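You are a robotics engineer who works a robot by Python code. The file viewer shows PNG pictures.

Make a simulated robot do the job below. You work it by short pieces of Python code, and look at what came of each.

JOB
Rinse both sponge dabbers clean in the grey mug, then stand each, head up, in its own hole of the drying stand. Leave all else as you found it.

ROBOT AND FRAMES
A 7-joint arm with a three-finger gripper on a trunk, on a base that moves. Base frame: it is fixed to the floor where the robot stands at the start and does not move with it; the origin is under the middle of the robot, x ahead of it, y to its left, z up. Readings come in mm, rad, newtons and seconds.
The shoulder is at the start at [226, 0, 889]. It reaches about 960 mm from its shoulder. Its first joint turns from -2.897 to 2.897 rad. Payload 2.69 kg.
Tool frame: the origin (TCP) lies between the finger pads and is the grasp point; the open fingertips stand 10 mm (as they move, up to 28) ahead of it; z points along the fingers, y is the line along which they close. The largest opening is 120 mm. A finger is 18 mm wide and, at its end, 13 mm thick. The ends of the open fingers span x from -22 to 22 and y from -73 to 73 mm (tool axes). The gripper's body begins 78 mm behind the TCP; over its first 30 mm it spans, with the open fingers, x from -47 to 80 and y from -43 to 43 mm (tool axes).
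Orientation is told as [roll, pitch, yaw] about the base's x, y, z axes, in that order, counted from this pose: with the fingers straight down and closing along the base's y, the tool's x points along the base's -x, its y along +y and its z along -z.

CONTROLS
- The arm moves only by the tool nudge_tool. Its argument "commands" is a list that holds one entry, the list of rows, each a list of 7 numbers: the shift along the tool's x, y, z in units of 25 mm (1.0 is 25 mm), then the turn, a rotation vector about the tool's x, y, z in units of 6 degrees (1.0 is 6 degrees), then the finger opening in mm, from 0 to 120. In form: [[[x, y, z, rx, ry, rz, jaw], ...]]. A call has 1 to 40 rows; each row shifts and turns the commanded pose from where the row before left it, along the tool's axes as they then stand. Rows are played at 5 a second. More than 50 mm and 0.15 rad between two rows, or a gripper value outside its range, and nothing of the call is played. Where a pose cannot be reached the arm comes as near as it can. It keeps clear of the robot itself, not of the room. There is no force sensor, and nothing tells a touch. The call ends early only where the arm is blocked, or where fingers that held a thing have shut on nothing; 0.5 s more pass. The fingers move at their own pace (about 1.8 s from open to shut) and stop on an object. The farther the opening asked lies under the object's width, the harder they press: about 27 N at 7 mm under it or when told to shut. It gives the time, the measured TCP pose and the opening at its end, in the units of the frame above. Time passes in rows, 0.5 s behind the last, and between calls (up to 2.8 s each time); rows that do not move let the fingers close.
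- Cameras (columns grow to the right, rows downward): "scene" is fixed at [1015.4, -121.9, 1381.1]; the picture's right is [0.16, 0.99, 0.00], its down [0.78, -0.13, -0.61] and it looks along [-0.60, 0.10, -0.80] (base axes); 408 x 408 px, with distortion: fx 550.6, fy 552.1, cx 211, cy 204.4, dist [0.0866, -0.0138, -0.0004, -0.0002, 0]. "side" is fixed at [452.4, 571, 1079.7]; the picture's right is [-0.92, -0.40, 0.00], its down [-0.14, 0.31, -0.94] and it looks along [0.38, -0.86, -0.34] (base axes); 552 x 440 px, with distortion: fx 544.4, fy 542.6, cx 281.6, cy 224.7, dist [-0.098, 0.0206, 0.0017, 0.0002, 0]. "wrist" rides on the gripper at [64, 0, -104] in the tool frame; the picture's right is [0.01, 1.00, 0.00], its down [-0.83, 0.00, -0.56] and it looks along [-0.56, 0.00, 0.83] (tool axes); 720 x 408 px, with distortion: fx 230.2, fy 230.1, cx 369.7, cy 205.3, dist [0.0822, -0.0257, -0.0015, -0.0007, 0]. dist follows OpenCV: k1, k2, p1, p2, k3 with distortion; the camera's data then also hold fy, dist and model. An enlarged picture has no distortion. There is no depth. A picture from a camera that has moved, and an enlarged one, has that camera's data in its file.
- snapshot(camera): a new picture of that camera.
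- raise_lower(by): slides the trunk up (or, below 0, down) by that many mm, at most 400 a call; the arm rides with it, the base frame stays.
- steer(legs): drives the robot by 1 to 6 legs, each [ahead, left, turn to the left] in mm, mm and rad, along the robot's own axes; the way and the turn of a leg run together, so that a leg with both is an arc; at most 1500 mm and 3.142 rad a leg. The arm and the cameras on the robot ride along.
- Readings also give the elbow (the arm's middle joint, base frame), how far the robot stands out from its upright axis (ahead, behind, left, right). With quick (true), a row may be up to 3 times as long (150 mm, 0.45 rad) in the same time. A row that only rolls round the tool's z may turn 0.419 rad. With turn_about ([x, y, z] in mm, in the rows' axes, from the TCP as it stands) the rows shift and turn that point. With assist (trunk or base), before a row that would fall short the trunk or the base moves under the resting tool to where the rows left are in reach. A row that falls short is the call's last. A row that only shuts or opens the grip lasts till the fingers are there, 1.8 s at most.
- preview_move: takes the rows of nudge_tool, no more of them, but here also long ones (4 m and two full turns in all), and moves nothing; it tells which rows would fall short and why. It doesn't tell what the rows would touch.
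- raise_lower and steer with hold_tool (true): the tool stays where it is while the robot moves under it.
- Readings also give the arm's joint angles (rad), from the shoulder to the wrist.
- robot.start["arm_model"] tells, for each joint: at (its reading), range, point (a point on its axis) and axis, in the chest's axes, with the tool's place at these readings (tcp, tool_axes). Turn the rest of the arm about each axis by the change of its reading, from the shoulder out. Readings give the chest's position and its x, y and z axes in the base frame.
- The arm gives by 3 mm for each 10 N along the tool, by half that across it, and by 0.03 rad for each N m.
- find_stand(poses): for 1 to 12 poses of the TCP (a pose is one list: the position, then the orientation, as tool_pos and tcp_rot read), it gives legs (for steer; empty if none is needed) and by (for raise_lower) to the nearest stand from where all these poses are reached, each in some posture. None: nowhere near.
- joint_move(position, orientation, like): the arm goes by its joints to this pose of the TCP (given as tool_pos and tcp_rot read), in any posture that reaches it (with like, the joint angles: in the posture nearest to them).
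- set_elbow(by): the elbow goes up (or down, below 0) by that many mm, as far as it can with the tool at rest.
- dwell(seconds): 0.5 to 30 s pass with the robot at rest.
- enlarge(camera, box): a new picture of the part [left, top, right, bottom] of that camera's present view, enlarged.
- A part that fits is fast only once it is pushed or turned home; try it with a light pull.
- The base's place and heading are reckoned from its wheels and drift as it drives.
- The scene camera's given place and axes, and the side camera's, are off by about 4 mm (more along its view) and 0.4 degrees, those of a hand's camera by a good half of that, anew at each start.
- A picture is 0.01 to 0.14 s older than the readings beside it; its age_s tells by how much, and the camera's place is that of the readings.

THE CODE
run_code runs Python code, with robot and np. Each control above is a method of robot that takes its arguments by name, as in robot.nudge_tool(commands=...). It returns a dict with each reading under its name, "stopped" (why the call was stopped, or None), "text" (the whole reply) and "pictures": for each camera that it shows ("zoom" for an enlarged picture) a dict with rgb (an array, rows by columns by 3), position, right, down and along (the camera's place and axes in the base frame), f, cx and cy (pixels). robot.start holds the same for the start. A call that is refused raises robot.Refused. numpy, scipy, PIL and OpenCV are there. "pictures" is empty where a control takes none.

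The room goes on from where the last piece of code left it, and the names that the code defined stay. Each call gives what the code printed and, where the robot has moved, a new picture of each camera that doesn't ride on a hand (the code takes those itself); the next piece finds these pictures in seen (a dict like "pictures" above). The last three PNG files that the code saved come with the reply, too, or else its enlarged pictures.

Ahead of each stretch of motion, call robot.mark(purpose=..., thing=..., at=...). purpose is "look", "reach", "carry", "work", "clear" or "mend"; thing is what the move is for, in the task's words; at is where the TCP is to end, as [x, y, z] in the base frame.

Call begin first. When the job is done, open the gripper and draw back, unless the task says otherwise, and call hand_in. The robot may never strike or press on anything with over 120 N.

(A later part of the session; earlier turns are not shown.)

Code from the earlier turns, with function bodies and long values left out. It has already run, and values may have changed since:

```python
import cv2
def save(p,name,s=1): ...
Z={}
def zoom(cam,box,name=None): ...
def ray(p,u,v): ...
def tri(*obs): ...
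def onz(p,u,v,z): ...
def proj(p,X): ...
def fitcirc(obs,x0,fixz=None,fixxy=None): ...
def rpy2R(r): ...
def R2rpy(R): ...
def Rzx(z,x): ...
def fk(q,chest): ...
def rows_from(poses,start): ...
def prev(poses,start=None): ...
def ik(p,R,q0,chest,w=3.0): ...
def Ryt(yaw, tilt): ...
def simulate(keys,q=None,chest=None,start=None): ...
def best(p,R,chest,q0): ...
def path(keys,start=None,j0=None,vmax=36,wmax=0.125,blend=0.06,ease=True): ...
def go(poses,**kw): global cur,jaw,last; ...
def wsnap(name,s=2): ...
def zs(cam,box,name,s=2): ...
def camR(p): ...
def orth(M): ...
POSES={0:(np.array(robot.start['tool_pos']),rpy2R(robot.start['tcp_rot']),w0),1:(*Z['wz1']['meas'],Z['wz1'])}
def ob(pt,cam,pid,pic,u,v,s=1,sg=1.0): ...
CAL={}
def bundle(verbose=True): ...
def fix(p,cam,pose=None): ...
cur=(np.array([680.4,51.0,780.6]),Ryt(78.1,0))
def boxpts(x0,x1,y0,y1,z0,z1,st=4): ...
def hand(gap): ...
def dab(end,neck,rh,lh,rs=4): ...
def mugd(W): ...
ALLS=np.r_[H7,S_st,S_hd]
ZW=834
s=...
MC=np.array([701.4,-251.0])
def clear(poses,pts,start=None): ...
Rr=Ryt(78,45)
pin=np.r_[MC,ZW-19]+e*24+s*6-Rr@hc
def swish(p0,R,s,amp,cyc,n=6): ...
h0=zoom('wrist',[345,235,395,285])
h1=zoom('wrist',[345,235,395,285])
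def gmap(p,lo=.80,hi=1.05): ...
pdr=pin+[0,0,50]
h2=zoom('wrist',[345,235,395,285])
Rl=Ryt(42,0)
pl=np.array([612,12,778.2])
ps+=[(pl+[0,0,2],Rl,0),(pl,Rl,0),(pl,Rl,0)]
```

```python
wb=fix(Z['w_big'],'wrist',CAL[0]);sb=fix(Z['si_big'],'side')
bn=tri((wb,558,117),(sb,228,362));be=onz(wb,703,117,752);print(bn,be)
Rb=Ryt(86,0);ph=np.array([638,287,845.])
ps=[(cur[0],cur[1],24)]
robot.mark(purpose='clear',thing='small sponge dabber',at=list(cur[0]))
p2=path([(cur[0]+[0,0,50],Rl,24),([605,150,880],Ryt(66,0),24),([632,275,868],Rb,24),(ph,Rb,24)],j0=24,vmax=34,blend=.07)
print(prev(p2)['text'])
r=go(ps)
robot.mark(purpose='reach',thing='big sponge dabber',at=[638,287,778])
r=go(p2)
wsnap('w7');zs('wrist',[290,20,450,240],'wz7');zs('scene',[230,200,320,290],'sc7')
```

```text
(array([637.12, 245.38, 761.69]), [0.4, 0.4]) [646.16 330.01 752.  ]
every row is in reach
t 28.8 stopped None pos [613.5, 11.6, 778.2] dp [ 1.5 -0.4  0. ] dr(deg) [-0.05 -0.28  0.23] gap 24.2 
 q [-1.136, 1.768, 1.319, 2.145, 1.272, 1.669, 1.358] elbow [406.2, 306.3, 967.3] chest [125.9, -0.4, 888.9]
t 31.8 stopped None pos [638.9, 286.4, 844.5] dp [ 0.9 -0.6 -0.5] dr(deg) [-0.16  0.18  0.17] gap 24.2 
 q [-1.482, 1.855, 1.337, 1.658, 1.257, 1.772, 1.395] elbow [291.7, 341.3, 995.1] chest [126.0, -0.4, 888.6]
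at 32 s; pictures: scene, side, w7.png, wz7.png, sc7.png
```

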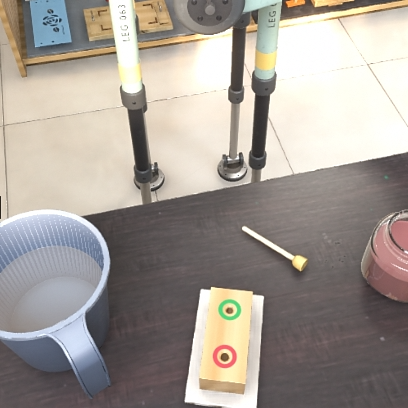

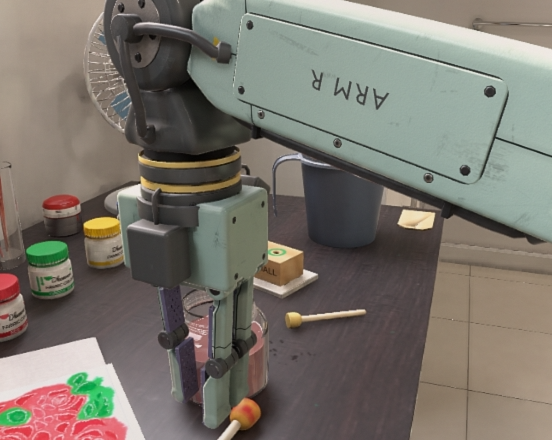

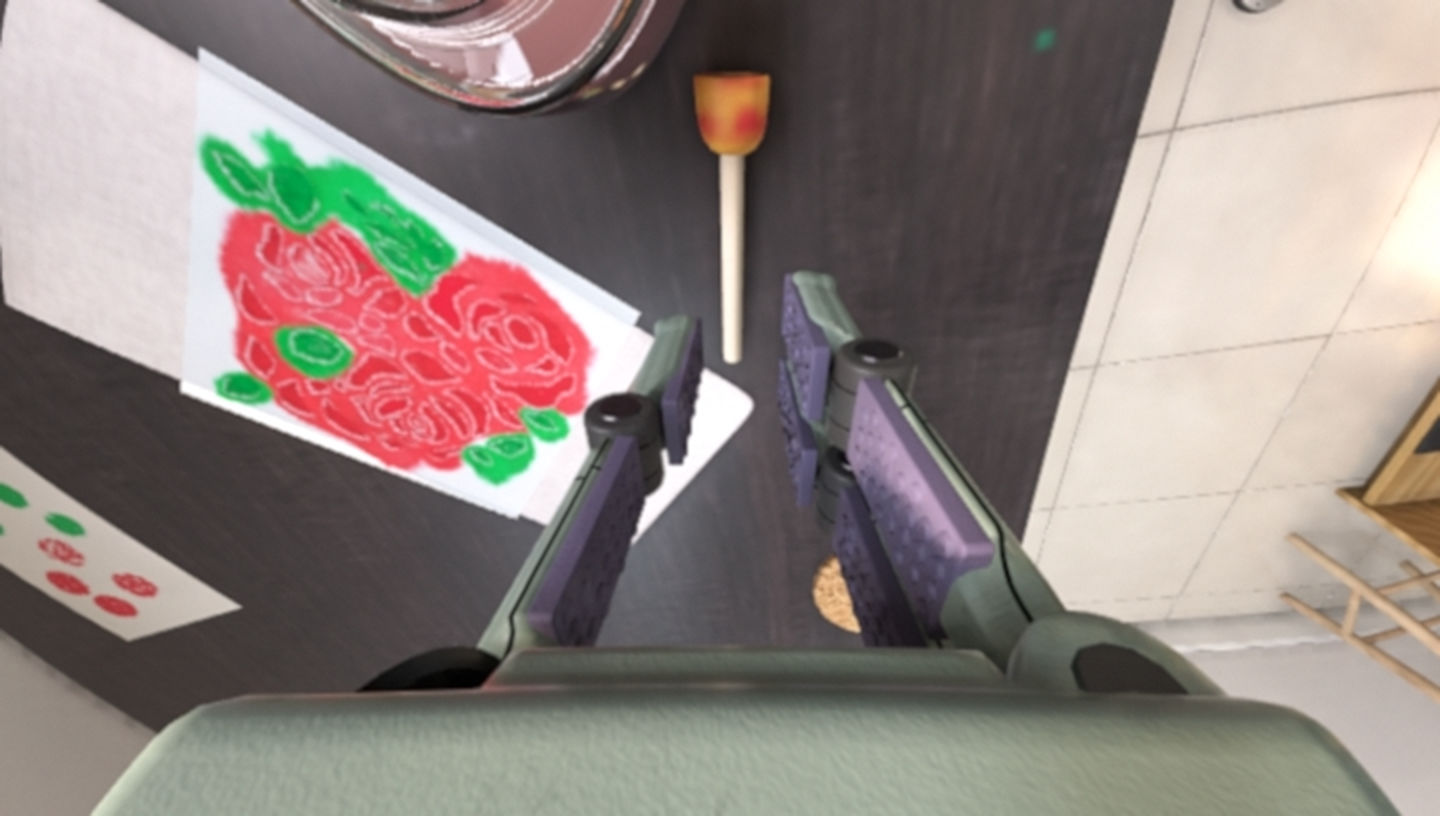

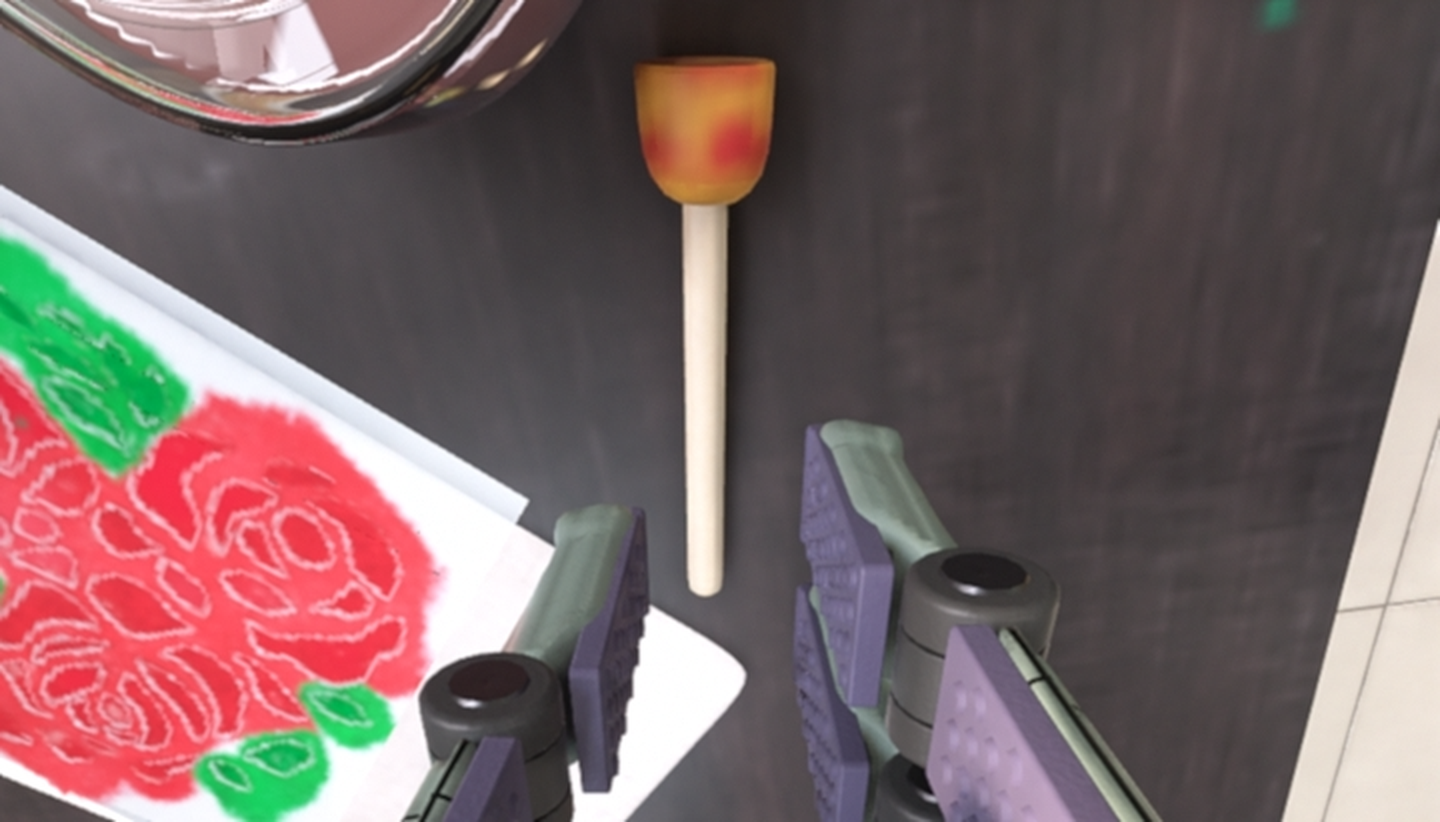

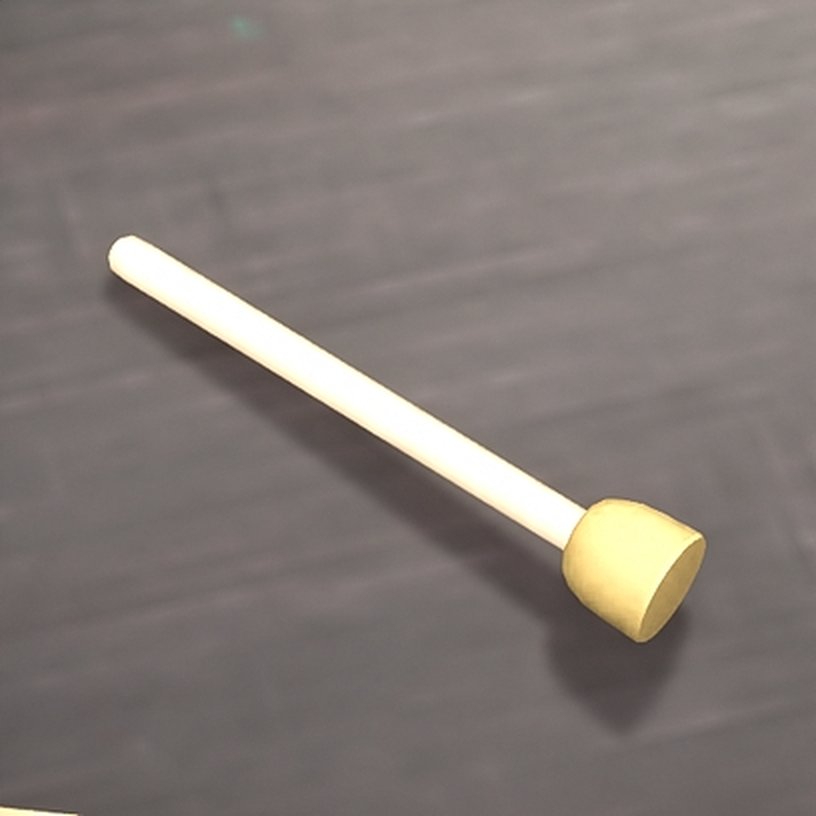

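```python
POSES[7]=(*Z['wz7']['meas'],Z['wz7'])
ob('bend','wrist',7,'wz7',705,592,2,2);ob('bend','wrist',0,'w_big',702,117,1,2)
ob('bneck','wrist',7,'wz7',705,205,2,2);ob('bneck','side',None,'si_big',229,361,1,3)
C=bundle();print(C[7][0])
w7=fix(Z['wz7'],'wrist',C[7]);print('face',onz(w7,317,33,762),onz(w7,387.5,31,762),'dia',np.linalg.norm(onz(w7,341.5,150,757)-onz(w7,363.5,150,757)))
# overlay of the camera housing model
al=np.array([-.56,0,.83]);dn=np.array([-.83,0,-.56]);yy=np.array([0,1.,0])
def camhouse(l=26,h=13,w=16):
    B=boxpts(-h,h,-w,w,-l,0);return np.array([64,0,-104.])+B@np.stack([dn,yy,al])
def overlay(n,cam,pts,s=2):
    p=fix(Z[n],cam);t,R=p['meas'];im=cv2.resize(p['rgb'],None,fx=s,fy=s)
    for u,v in proj(p,pts@R.T+t): cv2.circle(im,(int(u*s),int(v*s)),2,(255,0,0),-1)
    return im
def edges(x0,x1,y0,y1,z0,z1):
    B=boxpts(x0,x1,y0,y1,z0,z1,2);k=sum((np.isclose(B[:,i],a)|np.isclose(B[:,i],b)).astype(int) for i,(a,b) in enumerate(((x0,x1),(y0,y1),(z0,z1))));return B[k>=2]
E=np.r_[np.array([64,0,-104.])+edges(-13,13,-16,16,-26,0)@np.stack([dn,yy,al]),edges(-28,28,-43,43,-135,-78),edges(-47,-28,-16,16,-125,-88)]
save(overlay('sc4','scene',E),'ov.png')
zs('side',[100,130,330,440],'si7');save(overlay('si7','side',E),'ov2.png')
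```

```text
cost 24.99937272956424
[[-0.07  0.78 -3.11  0.03 -0.26 -0.02]
 [-0.27 -1.12 -1.31  0.2  -0.04 -0.04]
 [-1.61 -0.46  2.95  0.13  0.    0.21]
 [ 0.03 -0.23  0.91 -0.02  0.01 -0.02]
 [-0.7   0.39 -0.49 -0.01 -0.01  0.03]
 [ 0.03  0.02 -0.08  0.02 -0.01 -0.06]
 [ 0.84  0.06  0.79 -0.01 -0.03 -0.01]
 [-0.52  0.6  -0.13 -0.05  0.02  0.03]]
bend [644.49 323.84 754.17]
bneck [638.99 241.46 758.85]
c1 [699.32 -69.1  789.96]
c2 [713.04 -21.1  790.06]
c2b [713.17 -21.28 756.18]
c3 [818.86 -51.5  789.85]
c4 [805.34 -99.36 789.73]
green [732.16 -52.4  790.14]
red [786.15 -67.84 790.1 ]
send [675.19  23.08 751.26]
sneck [692.78 105.36 755.97]
z21 28.639425160242226
zo 9.78138538227774
[('B22', 'side', 1, array([-3.9, -2.3])), ('Tm9', 'side', 2, array([3.6, 2.1])), ('B22', 'side', 2, array([-3.3, -2.6]))]
[638.38 287.   844.37]
face [649.01 219.71 762.  ] [625.22 220.73 762.  ] dia 8.663325324079075
at 32 s; pictures: ov.png, si7.png, ov2.png
```

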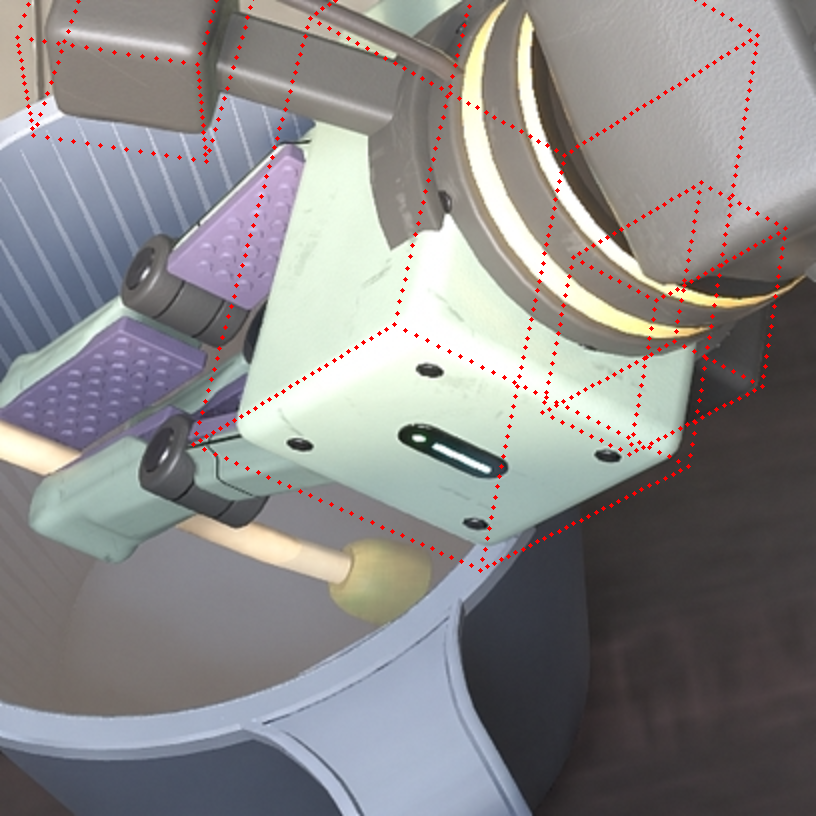

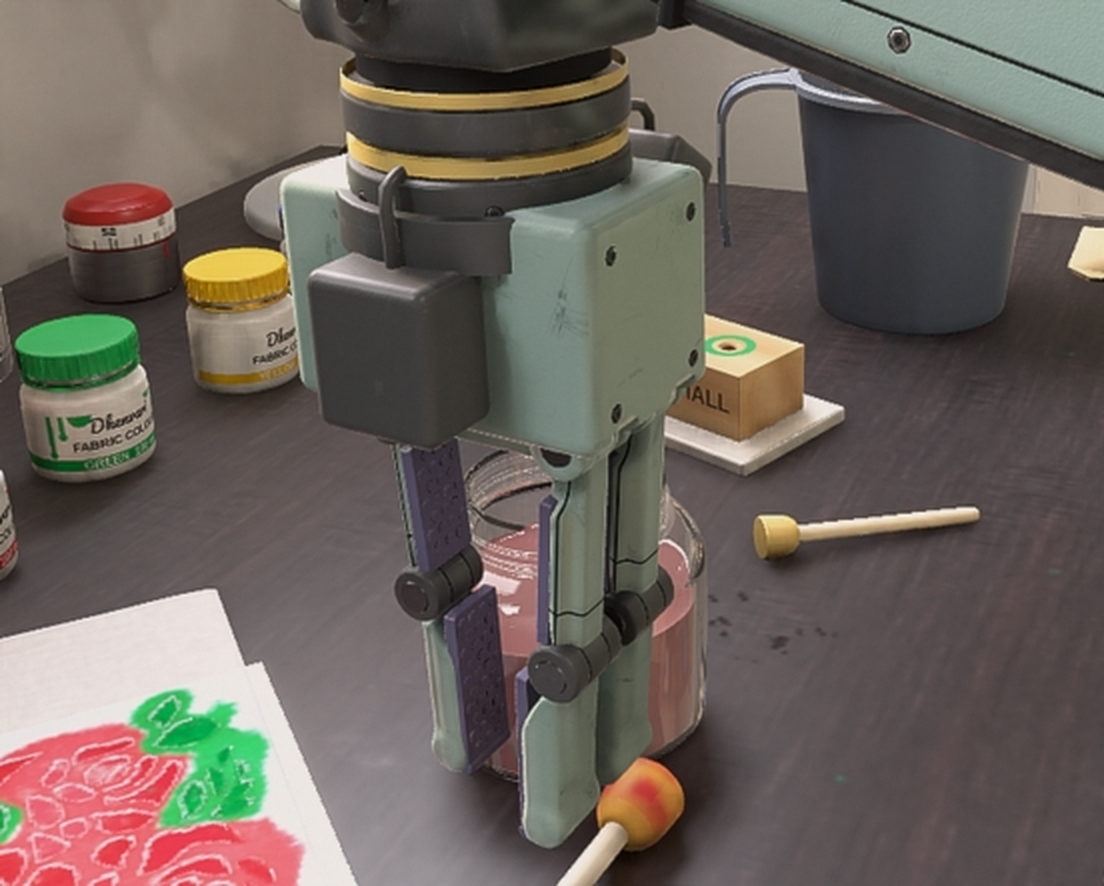

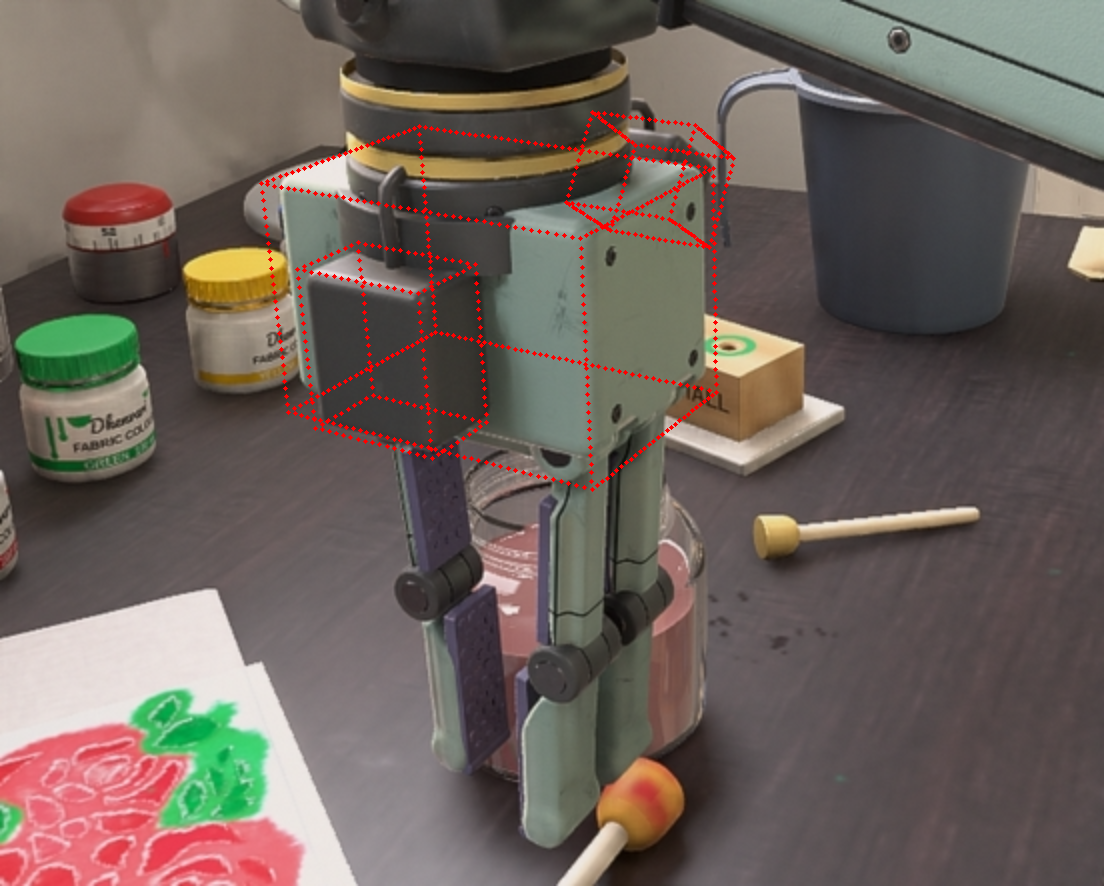

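```python
def hand(gap):
    h=gap/2;L=[boxpts(-22,22,h,h+13,-12,28),boxpts(-9,9,-h-13,-h,-12,28),boxpts(-24,24,h+3,h+18,-25,-11),boxpts(-11,11,-h-18,-h-3,-25,-11)]
    for t in np.linspace(0,1,14):
        y=(h+10)*(1-t)+24*t;z=-18-64*t
        L+=[boxpts(-22,22,y-9,y+7,z,z-1),boxpts(-9,9,-y-7,-y+9,z,z-1)]
    L+=[boxpts(-28,28,-43,43,-135,-80,5),boxpts(-47,-28,-16,16,-125,-88,5),camhouse(),boxpts(28,70,-8,8,-145,-115,5)]
    th=np.linspace(0,2*np.pi,24)
    for z in np.arange(-135,-290,-12):
        rr=36 if z>-165 else 55
        L.append(np.stack([rr*np.cos(th),rr*np.sin(th),z+0*th],1))
    return np.concatenate(L)
H9=hand(9)
for gd in (42,47):
    st,hd=dab([-gd,0,25.5],[84.5-gd,0,18.5],12,22,4.3);A=np.r_[H9,st,hd];hcb=np.array([84.5-gd+11,0,17.6])
    for tilt in (45,50,55):
        R=Ryt(0,-tilt);e_=np.array([-1,0,0.]);s_=R[:,1]
        for off in (0,8,16,24):
            p=np.r_[MC,0]+e_*off-R@hcb;p[2]+=ZW-2-(hd@R.T+p)[:,2].max()
            print(gd,tilt,off,[round(float(mugd(A@R.T+p+s_*k)),1) for k in (-24,-6,12)],'finger low %.1f'%((H9@R.T+p)[:,2].min()),'hc',(p+R@hcb)[2].round(1))
for yw in (0,30,50,70,86):
    R=Ryt(yw,-48);p=np.r_[MC,865]+25*np.array([-np.cos(np.radians(yw)),-np.sin(np.radians(yw)),0])
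    Ri=Ryt(195,85)
    print(yw,prev([([641,284,778],Rb,0),([610,280,880],Rb,0),([640,-50,960],Ryt((86+yw)/2,-20),0),(p+[0,0,105],R,0),(p,R,0),(p+[0,0,105],R,0),([690,-170,960],Ryt(120,10),0),([765,-73,900],Ri,0),([765,-73,820],Ri,0)])['text'])
```

```text
42 45 0 [-1.4, -1.4, -1.4] finger low 834.3 hc 819.3
42 45 8 [-1.2, -0.7, -1.5] finger low 834.3 hc 819.3
42 45 16 [2.6, 7.2, 6.3] finger low 834.3 hc 819.3
42 45 24 [9.7, 12.5, 6.2] finger low 834.3 hc 819.3
42 50 0 [-1.3, -1.1, -1.0] finger low 836.6 hc 819.1
42 50 8 [1.0, 5.4, 4.5] finger low 836.6 hc 819.1
42 50 16 [8.2, 10.8, 5.1] finger low 836.6 hc 819.1
42 50 24 [6.6, 5.9, 0.8] finger low 836.6 hc 819.1
42 55 0 [2.4, 4.9, 4.4] finger low 838.8 hc 818.9
42 55 8 [7.7, 8.1, 3.2] finger low 838.8 hc 818.9
42 55 16 [5.4, 3.8, 0.1] finger low 838.8 hc 818.9
42 55 24 [0.7, 0.1, -1.0] finger low 838.8 hc 818.9
47 45 0 [-1.4, -1.4, -1.4] finger low 830.7 hc 819.3
47 45 8 [-1.2, -0.7, -1.5] finger low 830.7 hc 819.3
47 45 16 [2.6, 7.2, 6.3] finger low 830.7 hc 819.3
47 45 24 [6.8, 7.7, 1.7] finger low 830.7 hc 819.3
47 50 0 [-1.3, -1.1, -1.0] finger low 832.8 hc 819.1
47 50 8 [1.0, 5.4, 4.5] finger low 832.8 hc 819.1
47 50 16 [6.2, 5.9, 0.4] finger low 832.8 hc 819.1
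47 50 24 [2.5, 1.1, -1.5] finger low 832.8 hc 819.1
47 55 0 [2.4, 4.1, 2.3] finger low 834.7 hc 818.9
47 55 8 [4.1, 3.2, -1.2] finger low 834.7 hc 818.9
47 55 16 [0.6, -1.1, -1.5] finger low 834.7 hc 818.9
47 55 24 [-1.2, -1.5, -1.5] finger low 834.7 hc 818.9
0 every row is in reach
30 would fall short: row 4, 6, 7 (row 4: joint 2, 6 at its end (1 is at the shoulder); short by 87.0 mm and 0.279 rad; another posture of the arm reaches the last pose; with assist the robot looks for a place from which the rows are in reach)
50 would fall short: row 4, 5, 6, 7 (row 4: joint 2, 6 at its end (1 is at the shoulder); short by 192.0 mm and 0.506 rad; another posture of the arm reaches the last pose; with assist the robot looks for a place from which the rows are in reach)
70 would fall short: row 4, 5, 6, 7 (row 4: joint 2, 6 at its end (1 is at the shoulder); short by 230.0 mm and 0.506 rad; another posture of the arm reaches the last pose; with assist the robot looks for a place from which the rows are in reach)
86 would fall short: row 3, 4, 5, 6, 7 (row 3: joint 2, 6 at its end (1 is at the shoulder); short by 13.0 mm and 0.017 rad; another posture of the arm reaches the last pose; with assist the robot looks for a place from which the rows are in reach)
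at 32 s; pictures: scene, side
```

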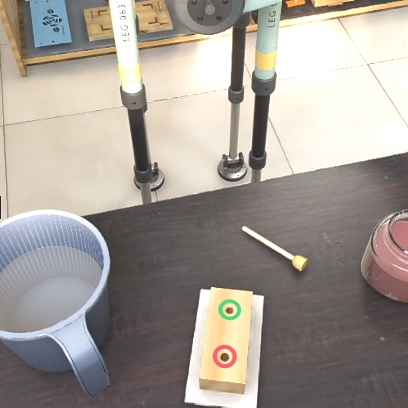

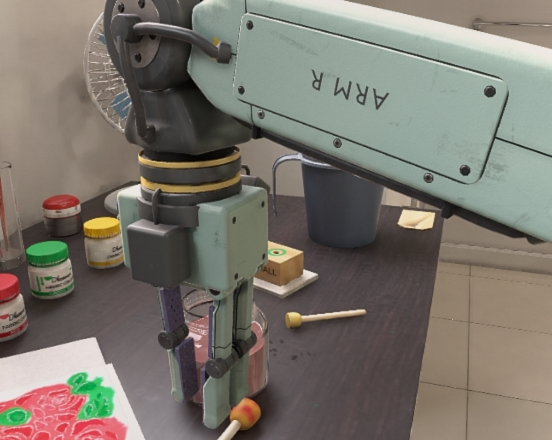

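```python
Rb=Ryt(86.1,0);g=np.array([641.4,283.4,778.0])
ps=path([(g,Rb,24)],vmax=18)+[(g,Rb,24),(g,Rb,0)]
robot.mark(purpose='reach',thing='big sponge dabber',at=list(g))
r=go(ps)
zs('wrist',[290,20,450,280],'wz8');zs('side',[160,350,290,440],'si8')
```

```text
t 34.7 stopped None pos [641.6, 282.1, 776.7] dp [ 0.2 -1.3 -1.3] dr(deg) [ 0.06 -0.   -0.21] gap 8.0 
 q [-1.492, 1.772, 1.422, 1.745, 1.346, 1.679, 1.36] elbow [286.4, 349.1, 961.2] chest [125.8, -0.4, 888.6]
at 35 s; pictures: scene, side, wz8.png, si8.png
```

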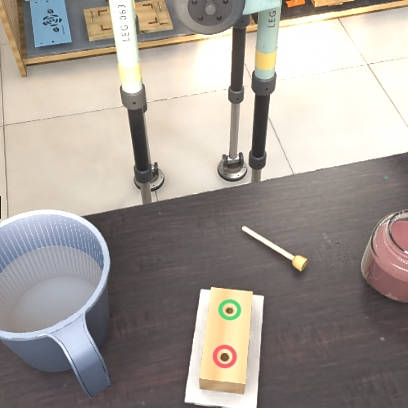

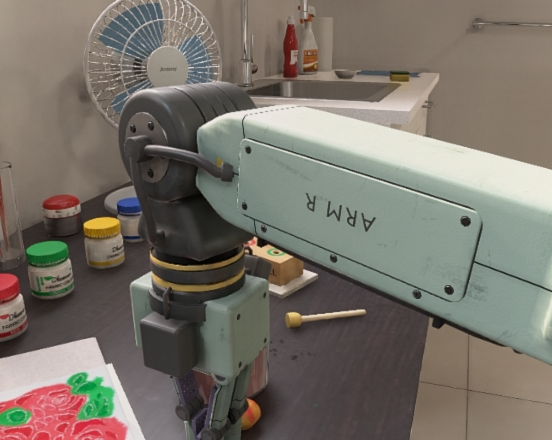

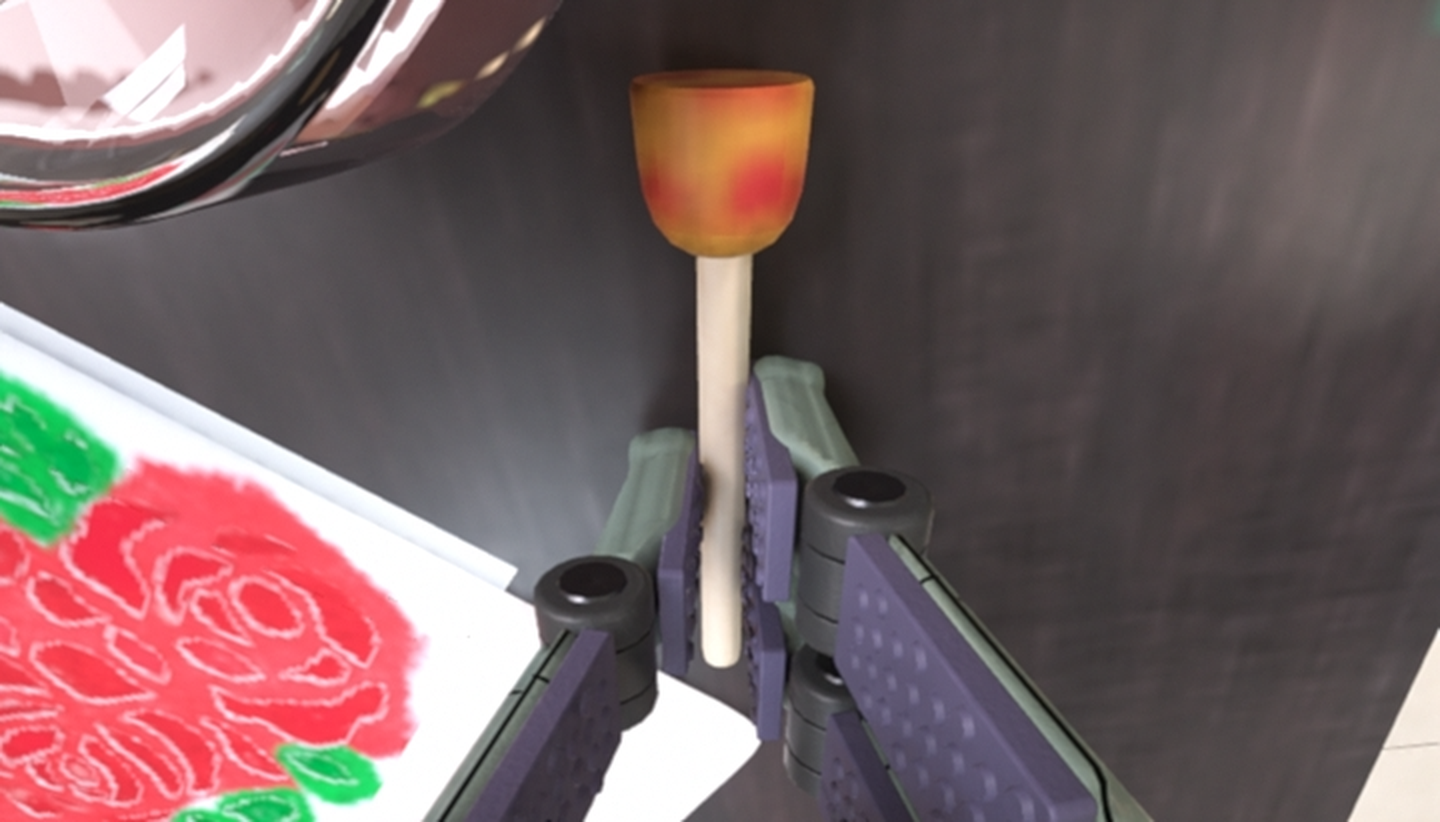

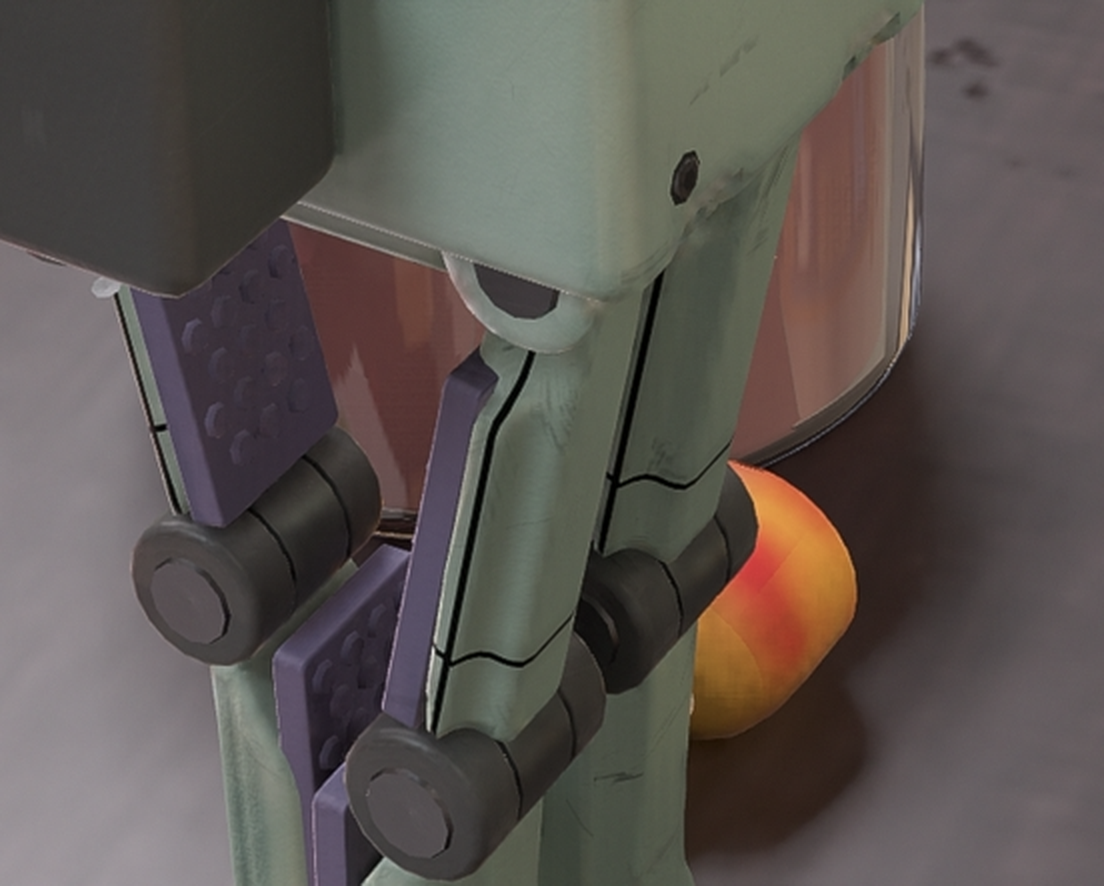

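```python
B_st,B_hd=dab([-43,0,25.3],[41.5,0,18.5],12,22,4.3);ALLB=np.r_[H9,B_st,B_hd];hcb=np.array([52.5,0,17.6])
def jard(poses,pts):
    m=1e9
    for p,R,_ in poses:
        W=pts@R.T+p;dr=np.maximum(np.linalg.norm(W[:,:2]-[690.5,176],axis=1)-47,0);dz=np.maximum(W[:,2]-838,0);m=min(m,np.hypot(dr,dz).min())
    return m
yw=3;Rr=Ryt(yw,-47);eb=-np.array([np.cos(np.radians(yw)),np.sin(np.radians(yw)),0]);sb_=Rr[:,1]
pin=np.r_[MC,0]+eb*20-sb_*7-Rr@hcb;pin[2]+=ZW-2.5-(B_hd@Rr.T+pin)[:,2].max()
print(pin,[round(float(mugd(ALLB@Rr.T+pin+sb_*k)),1) for k in (-18,0,18)],(H9@Rr.T+pin)[:,2].min())
ps=path([(cur[0]+[-20,0,105],Rb,0),([620,110,935],Ryt(58,-12),0),([670,-130,975],Ryt(20,-36),0),(pin+[0,0,105],Rr,0),(pin,Rr,0)],vmax=30,blend=.035)
t=prev(ps)['text'];c=clear(ps,ALLB);j=jard(ps,ALLB);print(len(ps),c,j,t)
if c>9 and j>8 and t.startswith('every'):
    robot.mark(purpose='carry',thing='big sponge dabber to the grey mug',at=list(pin))
    r=go(ps)
    zs('wrist',[290,20,450,280],'wz9');zs('scene',[0,200,150,350],'sc9');zs('side',[280,90,440,220],'si9')
```

```text
[ 704.7  -257.84  869.21] [8.0, 11.3, 5.7] 834.0195794937127
28 11.300819738637356 14.450470336477565 every row is in reach
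t 40.7 stopped None pos [704.0, -259.4, 869.6] dp [-0.7  -1.56  0.39] dr(deg) [-0.12  0.01  0.14] gap 8.0 
 q [-0.386, 1.962, 1.407, 2.059, 1.958, 1.672, 1.41] elbow [544.3, 91.3, 1032.7] chest [125.9, -0.4, 889.0]
at 41 s; pictures: scene, side, wz9.png, sc9.png, si9.png
```

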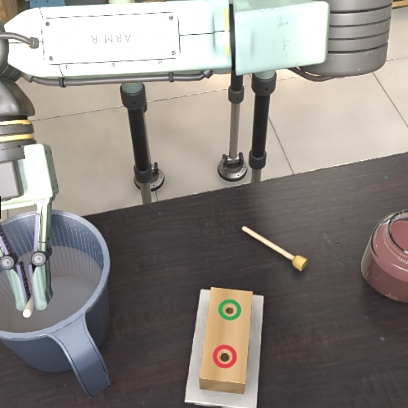

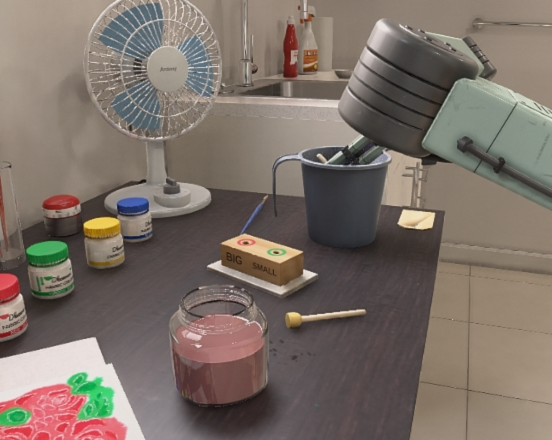

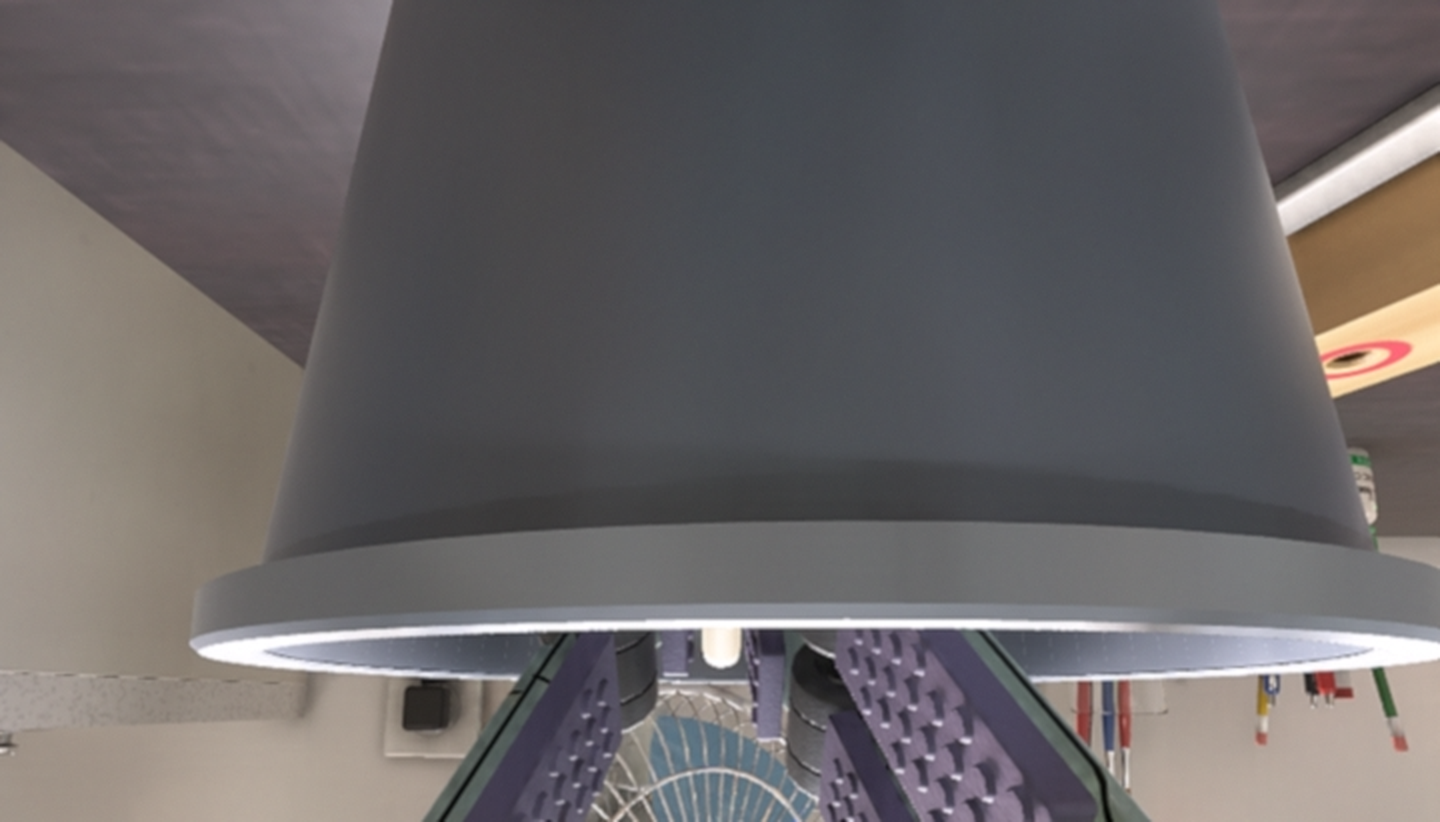

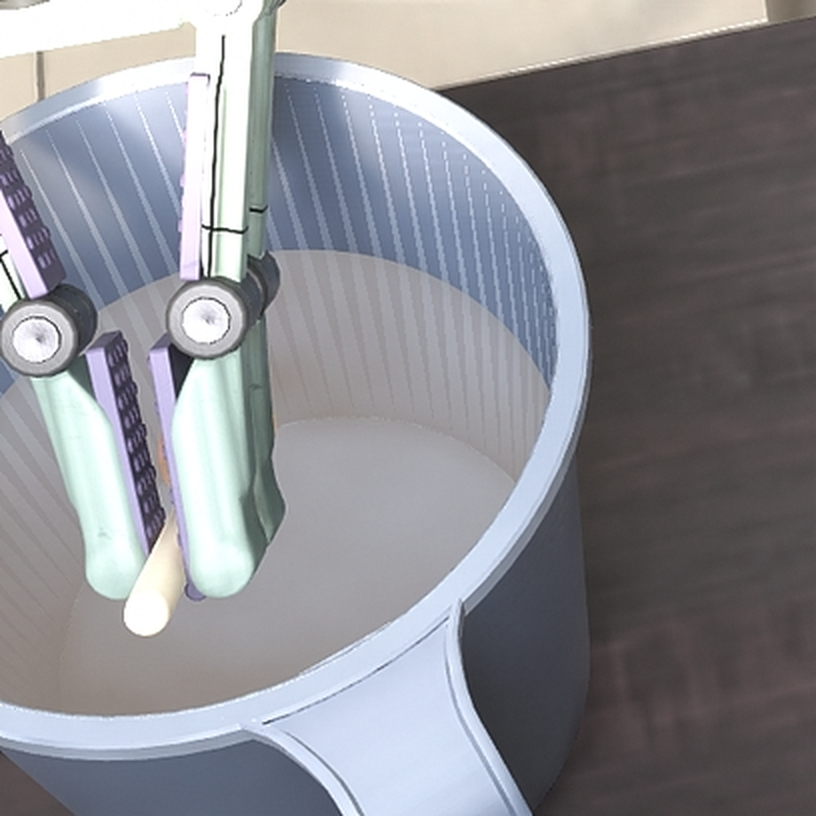

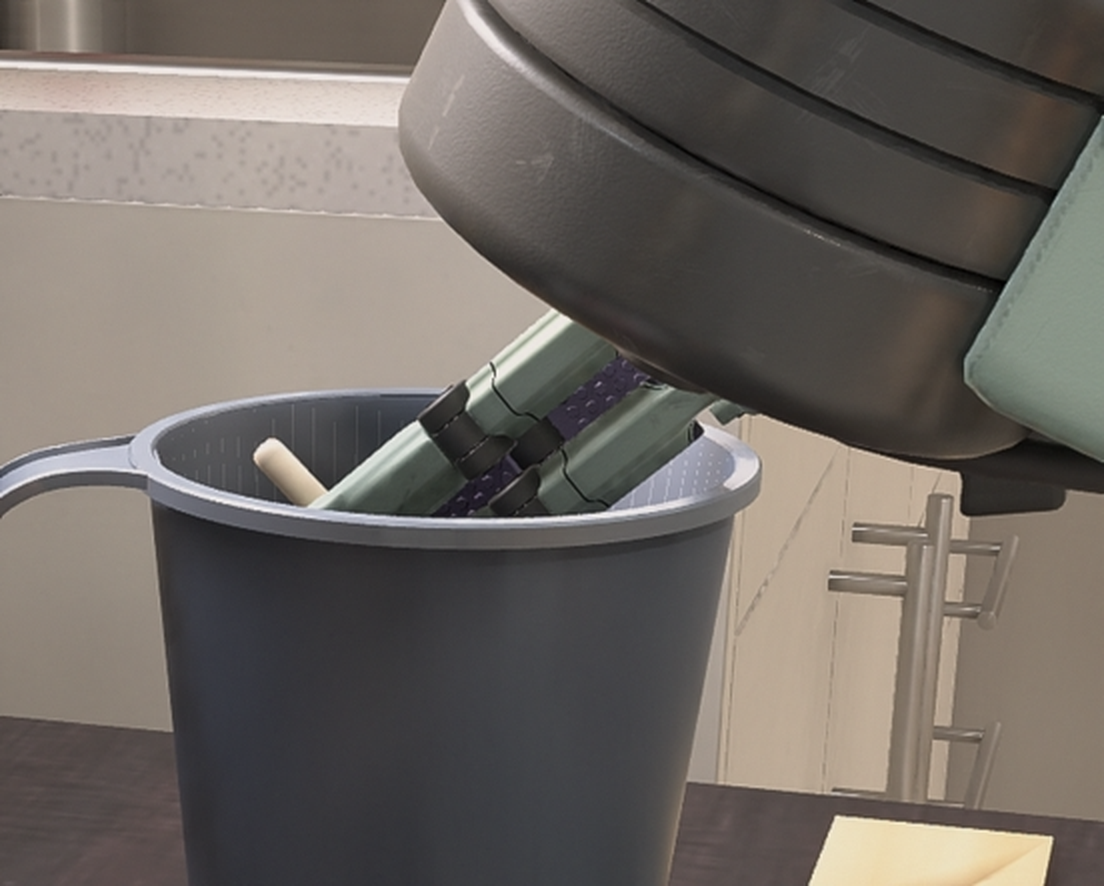

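```python
b0=zoom('scene',[15,265,65,315])
ps=swish(pin,Rr,sb_,17,6);print(clear(ps,ALLB))
robot.mark(purpose='work',thing='rinse the big sponge dabber in the grey mug',at=list(pin))
r=go(ps)
b1=zoom('scene',[15,265,65,315])
save(np.concatenate([b0['rgb'],b1['rgb']],1),'cmp.png',1.6)
zs('side',[280,90,440,220],'si10')
```

```text
5.969113629750256
t 48.3 stopped None pos [706.6, -259.7, 868.2] dp [ 1.9  -1.86 -1.01] dr(deg) [-0.12  0.13  0.25] gap 8.0 
 q [-0.393, 1.972, 1.414, 2.058, 1.953, 1.656, 1.412] elbow [541.7, 93.3, 1032.9] chest [125.8, 0.5, 888.2]
at 48 s; pictures: scene, side, cmp.png, si10.png
```

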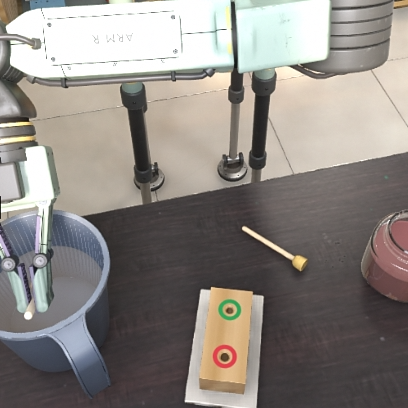

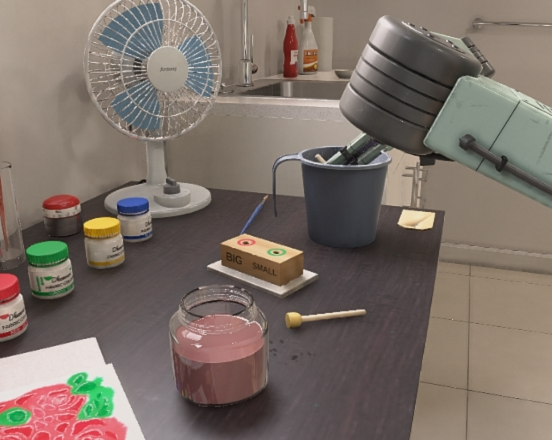

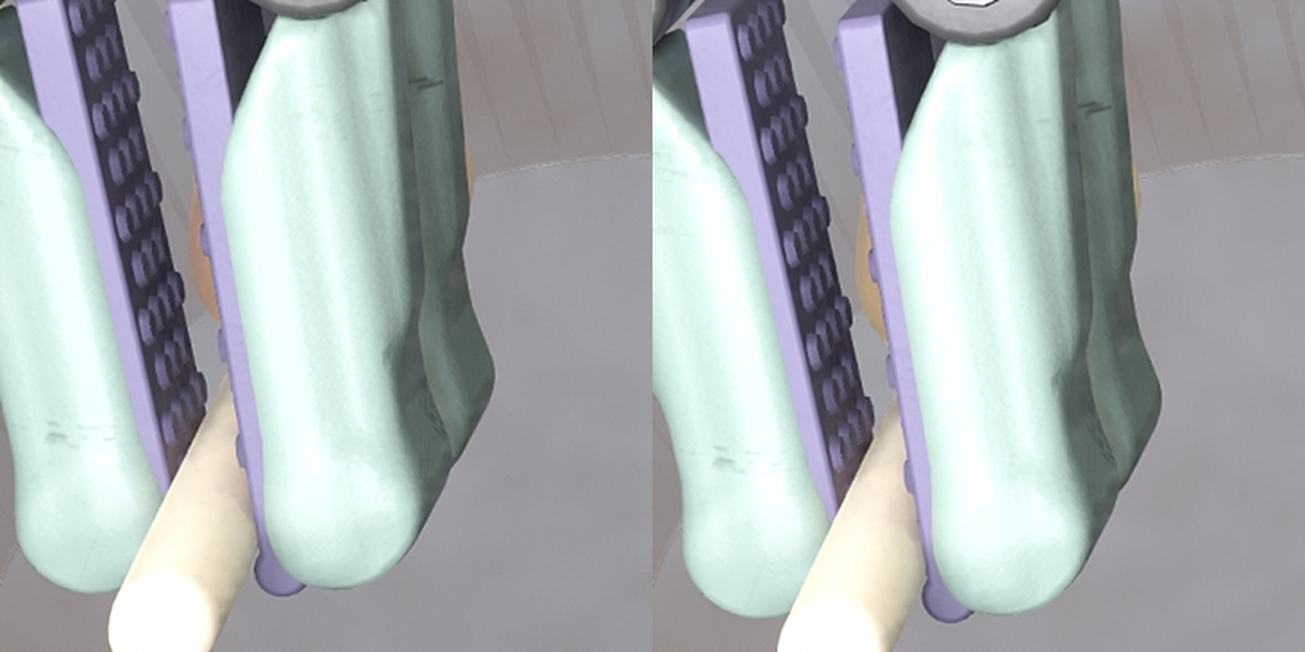

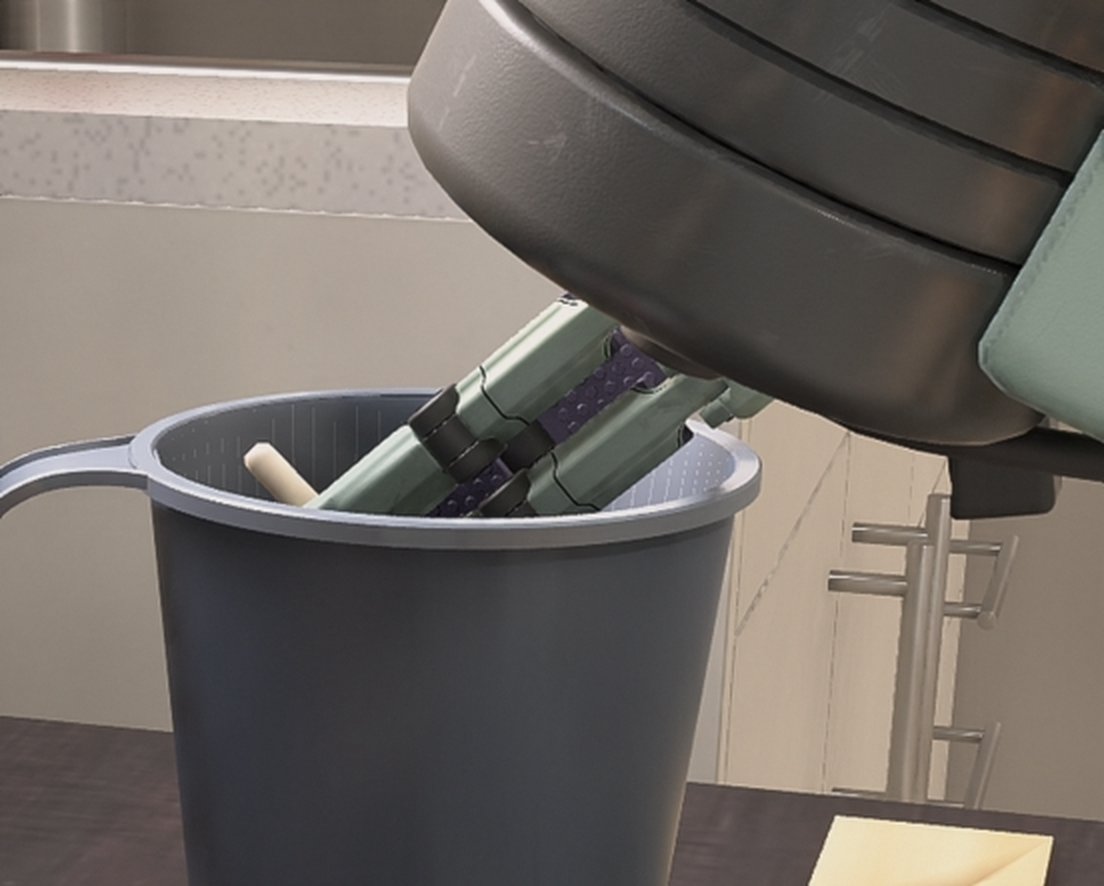

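```python
pdr=pin+[0,0,55]
ps=swish(pin,Rr,sb_,17,4)+path([(pdr,Rr,0)],vmax=16)
print(len(ps),clear(ps,ALLB))
robot.mark(purpose='work',thing='rinse the big sponge dabber and let it drip over the grey mug',at=list(pdr))
r=go(ps)
zs('wrist',[290,20,450,280],'wz11');zs('wrist',[330,35,410,115],'wz11h')
```

```text
30 5.969113629750264
t 54.8 stopped None pos [705.5, -257.6, 923.5] dp [ 0.8   0.24 -0.71] dr(deg) [-0.08  0.01  0.41] gap 8.0 
 q [-0.389, 1.993, 1.297, 1.986, 1.895, 1.726, 1.506] elbow [537.7, 93.0, 1043.4] chest [126.4, 1.0, 888.7]
at 55 s; pictures: scene, side, wz11.png, wz11h.png
```

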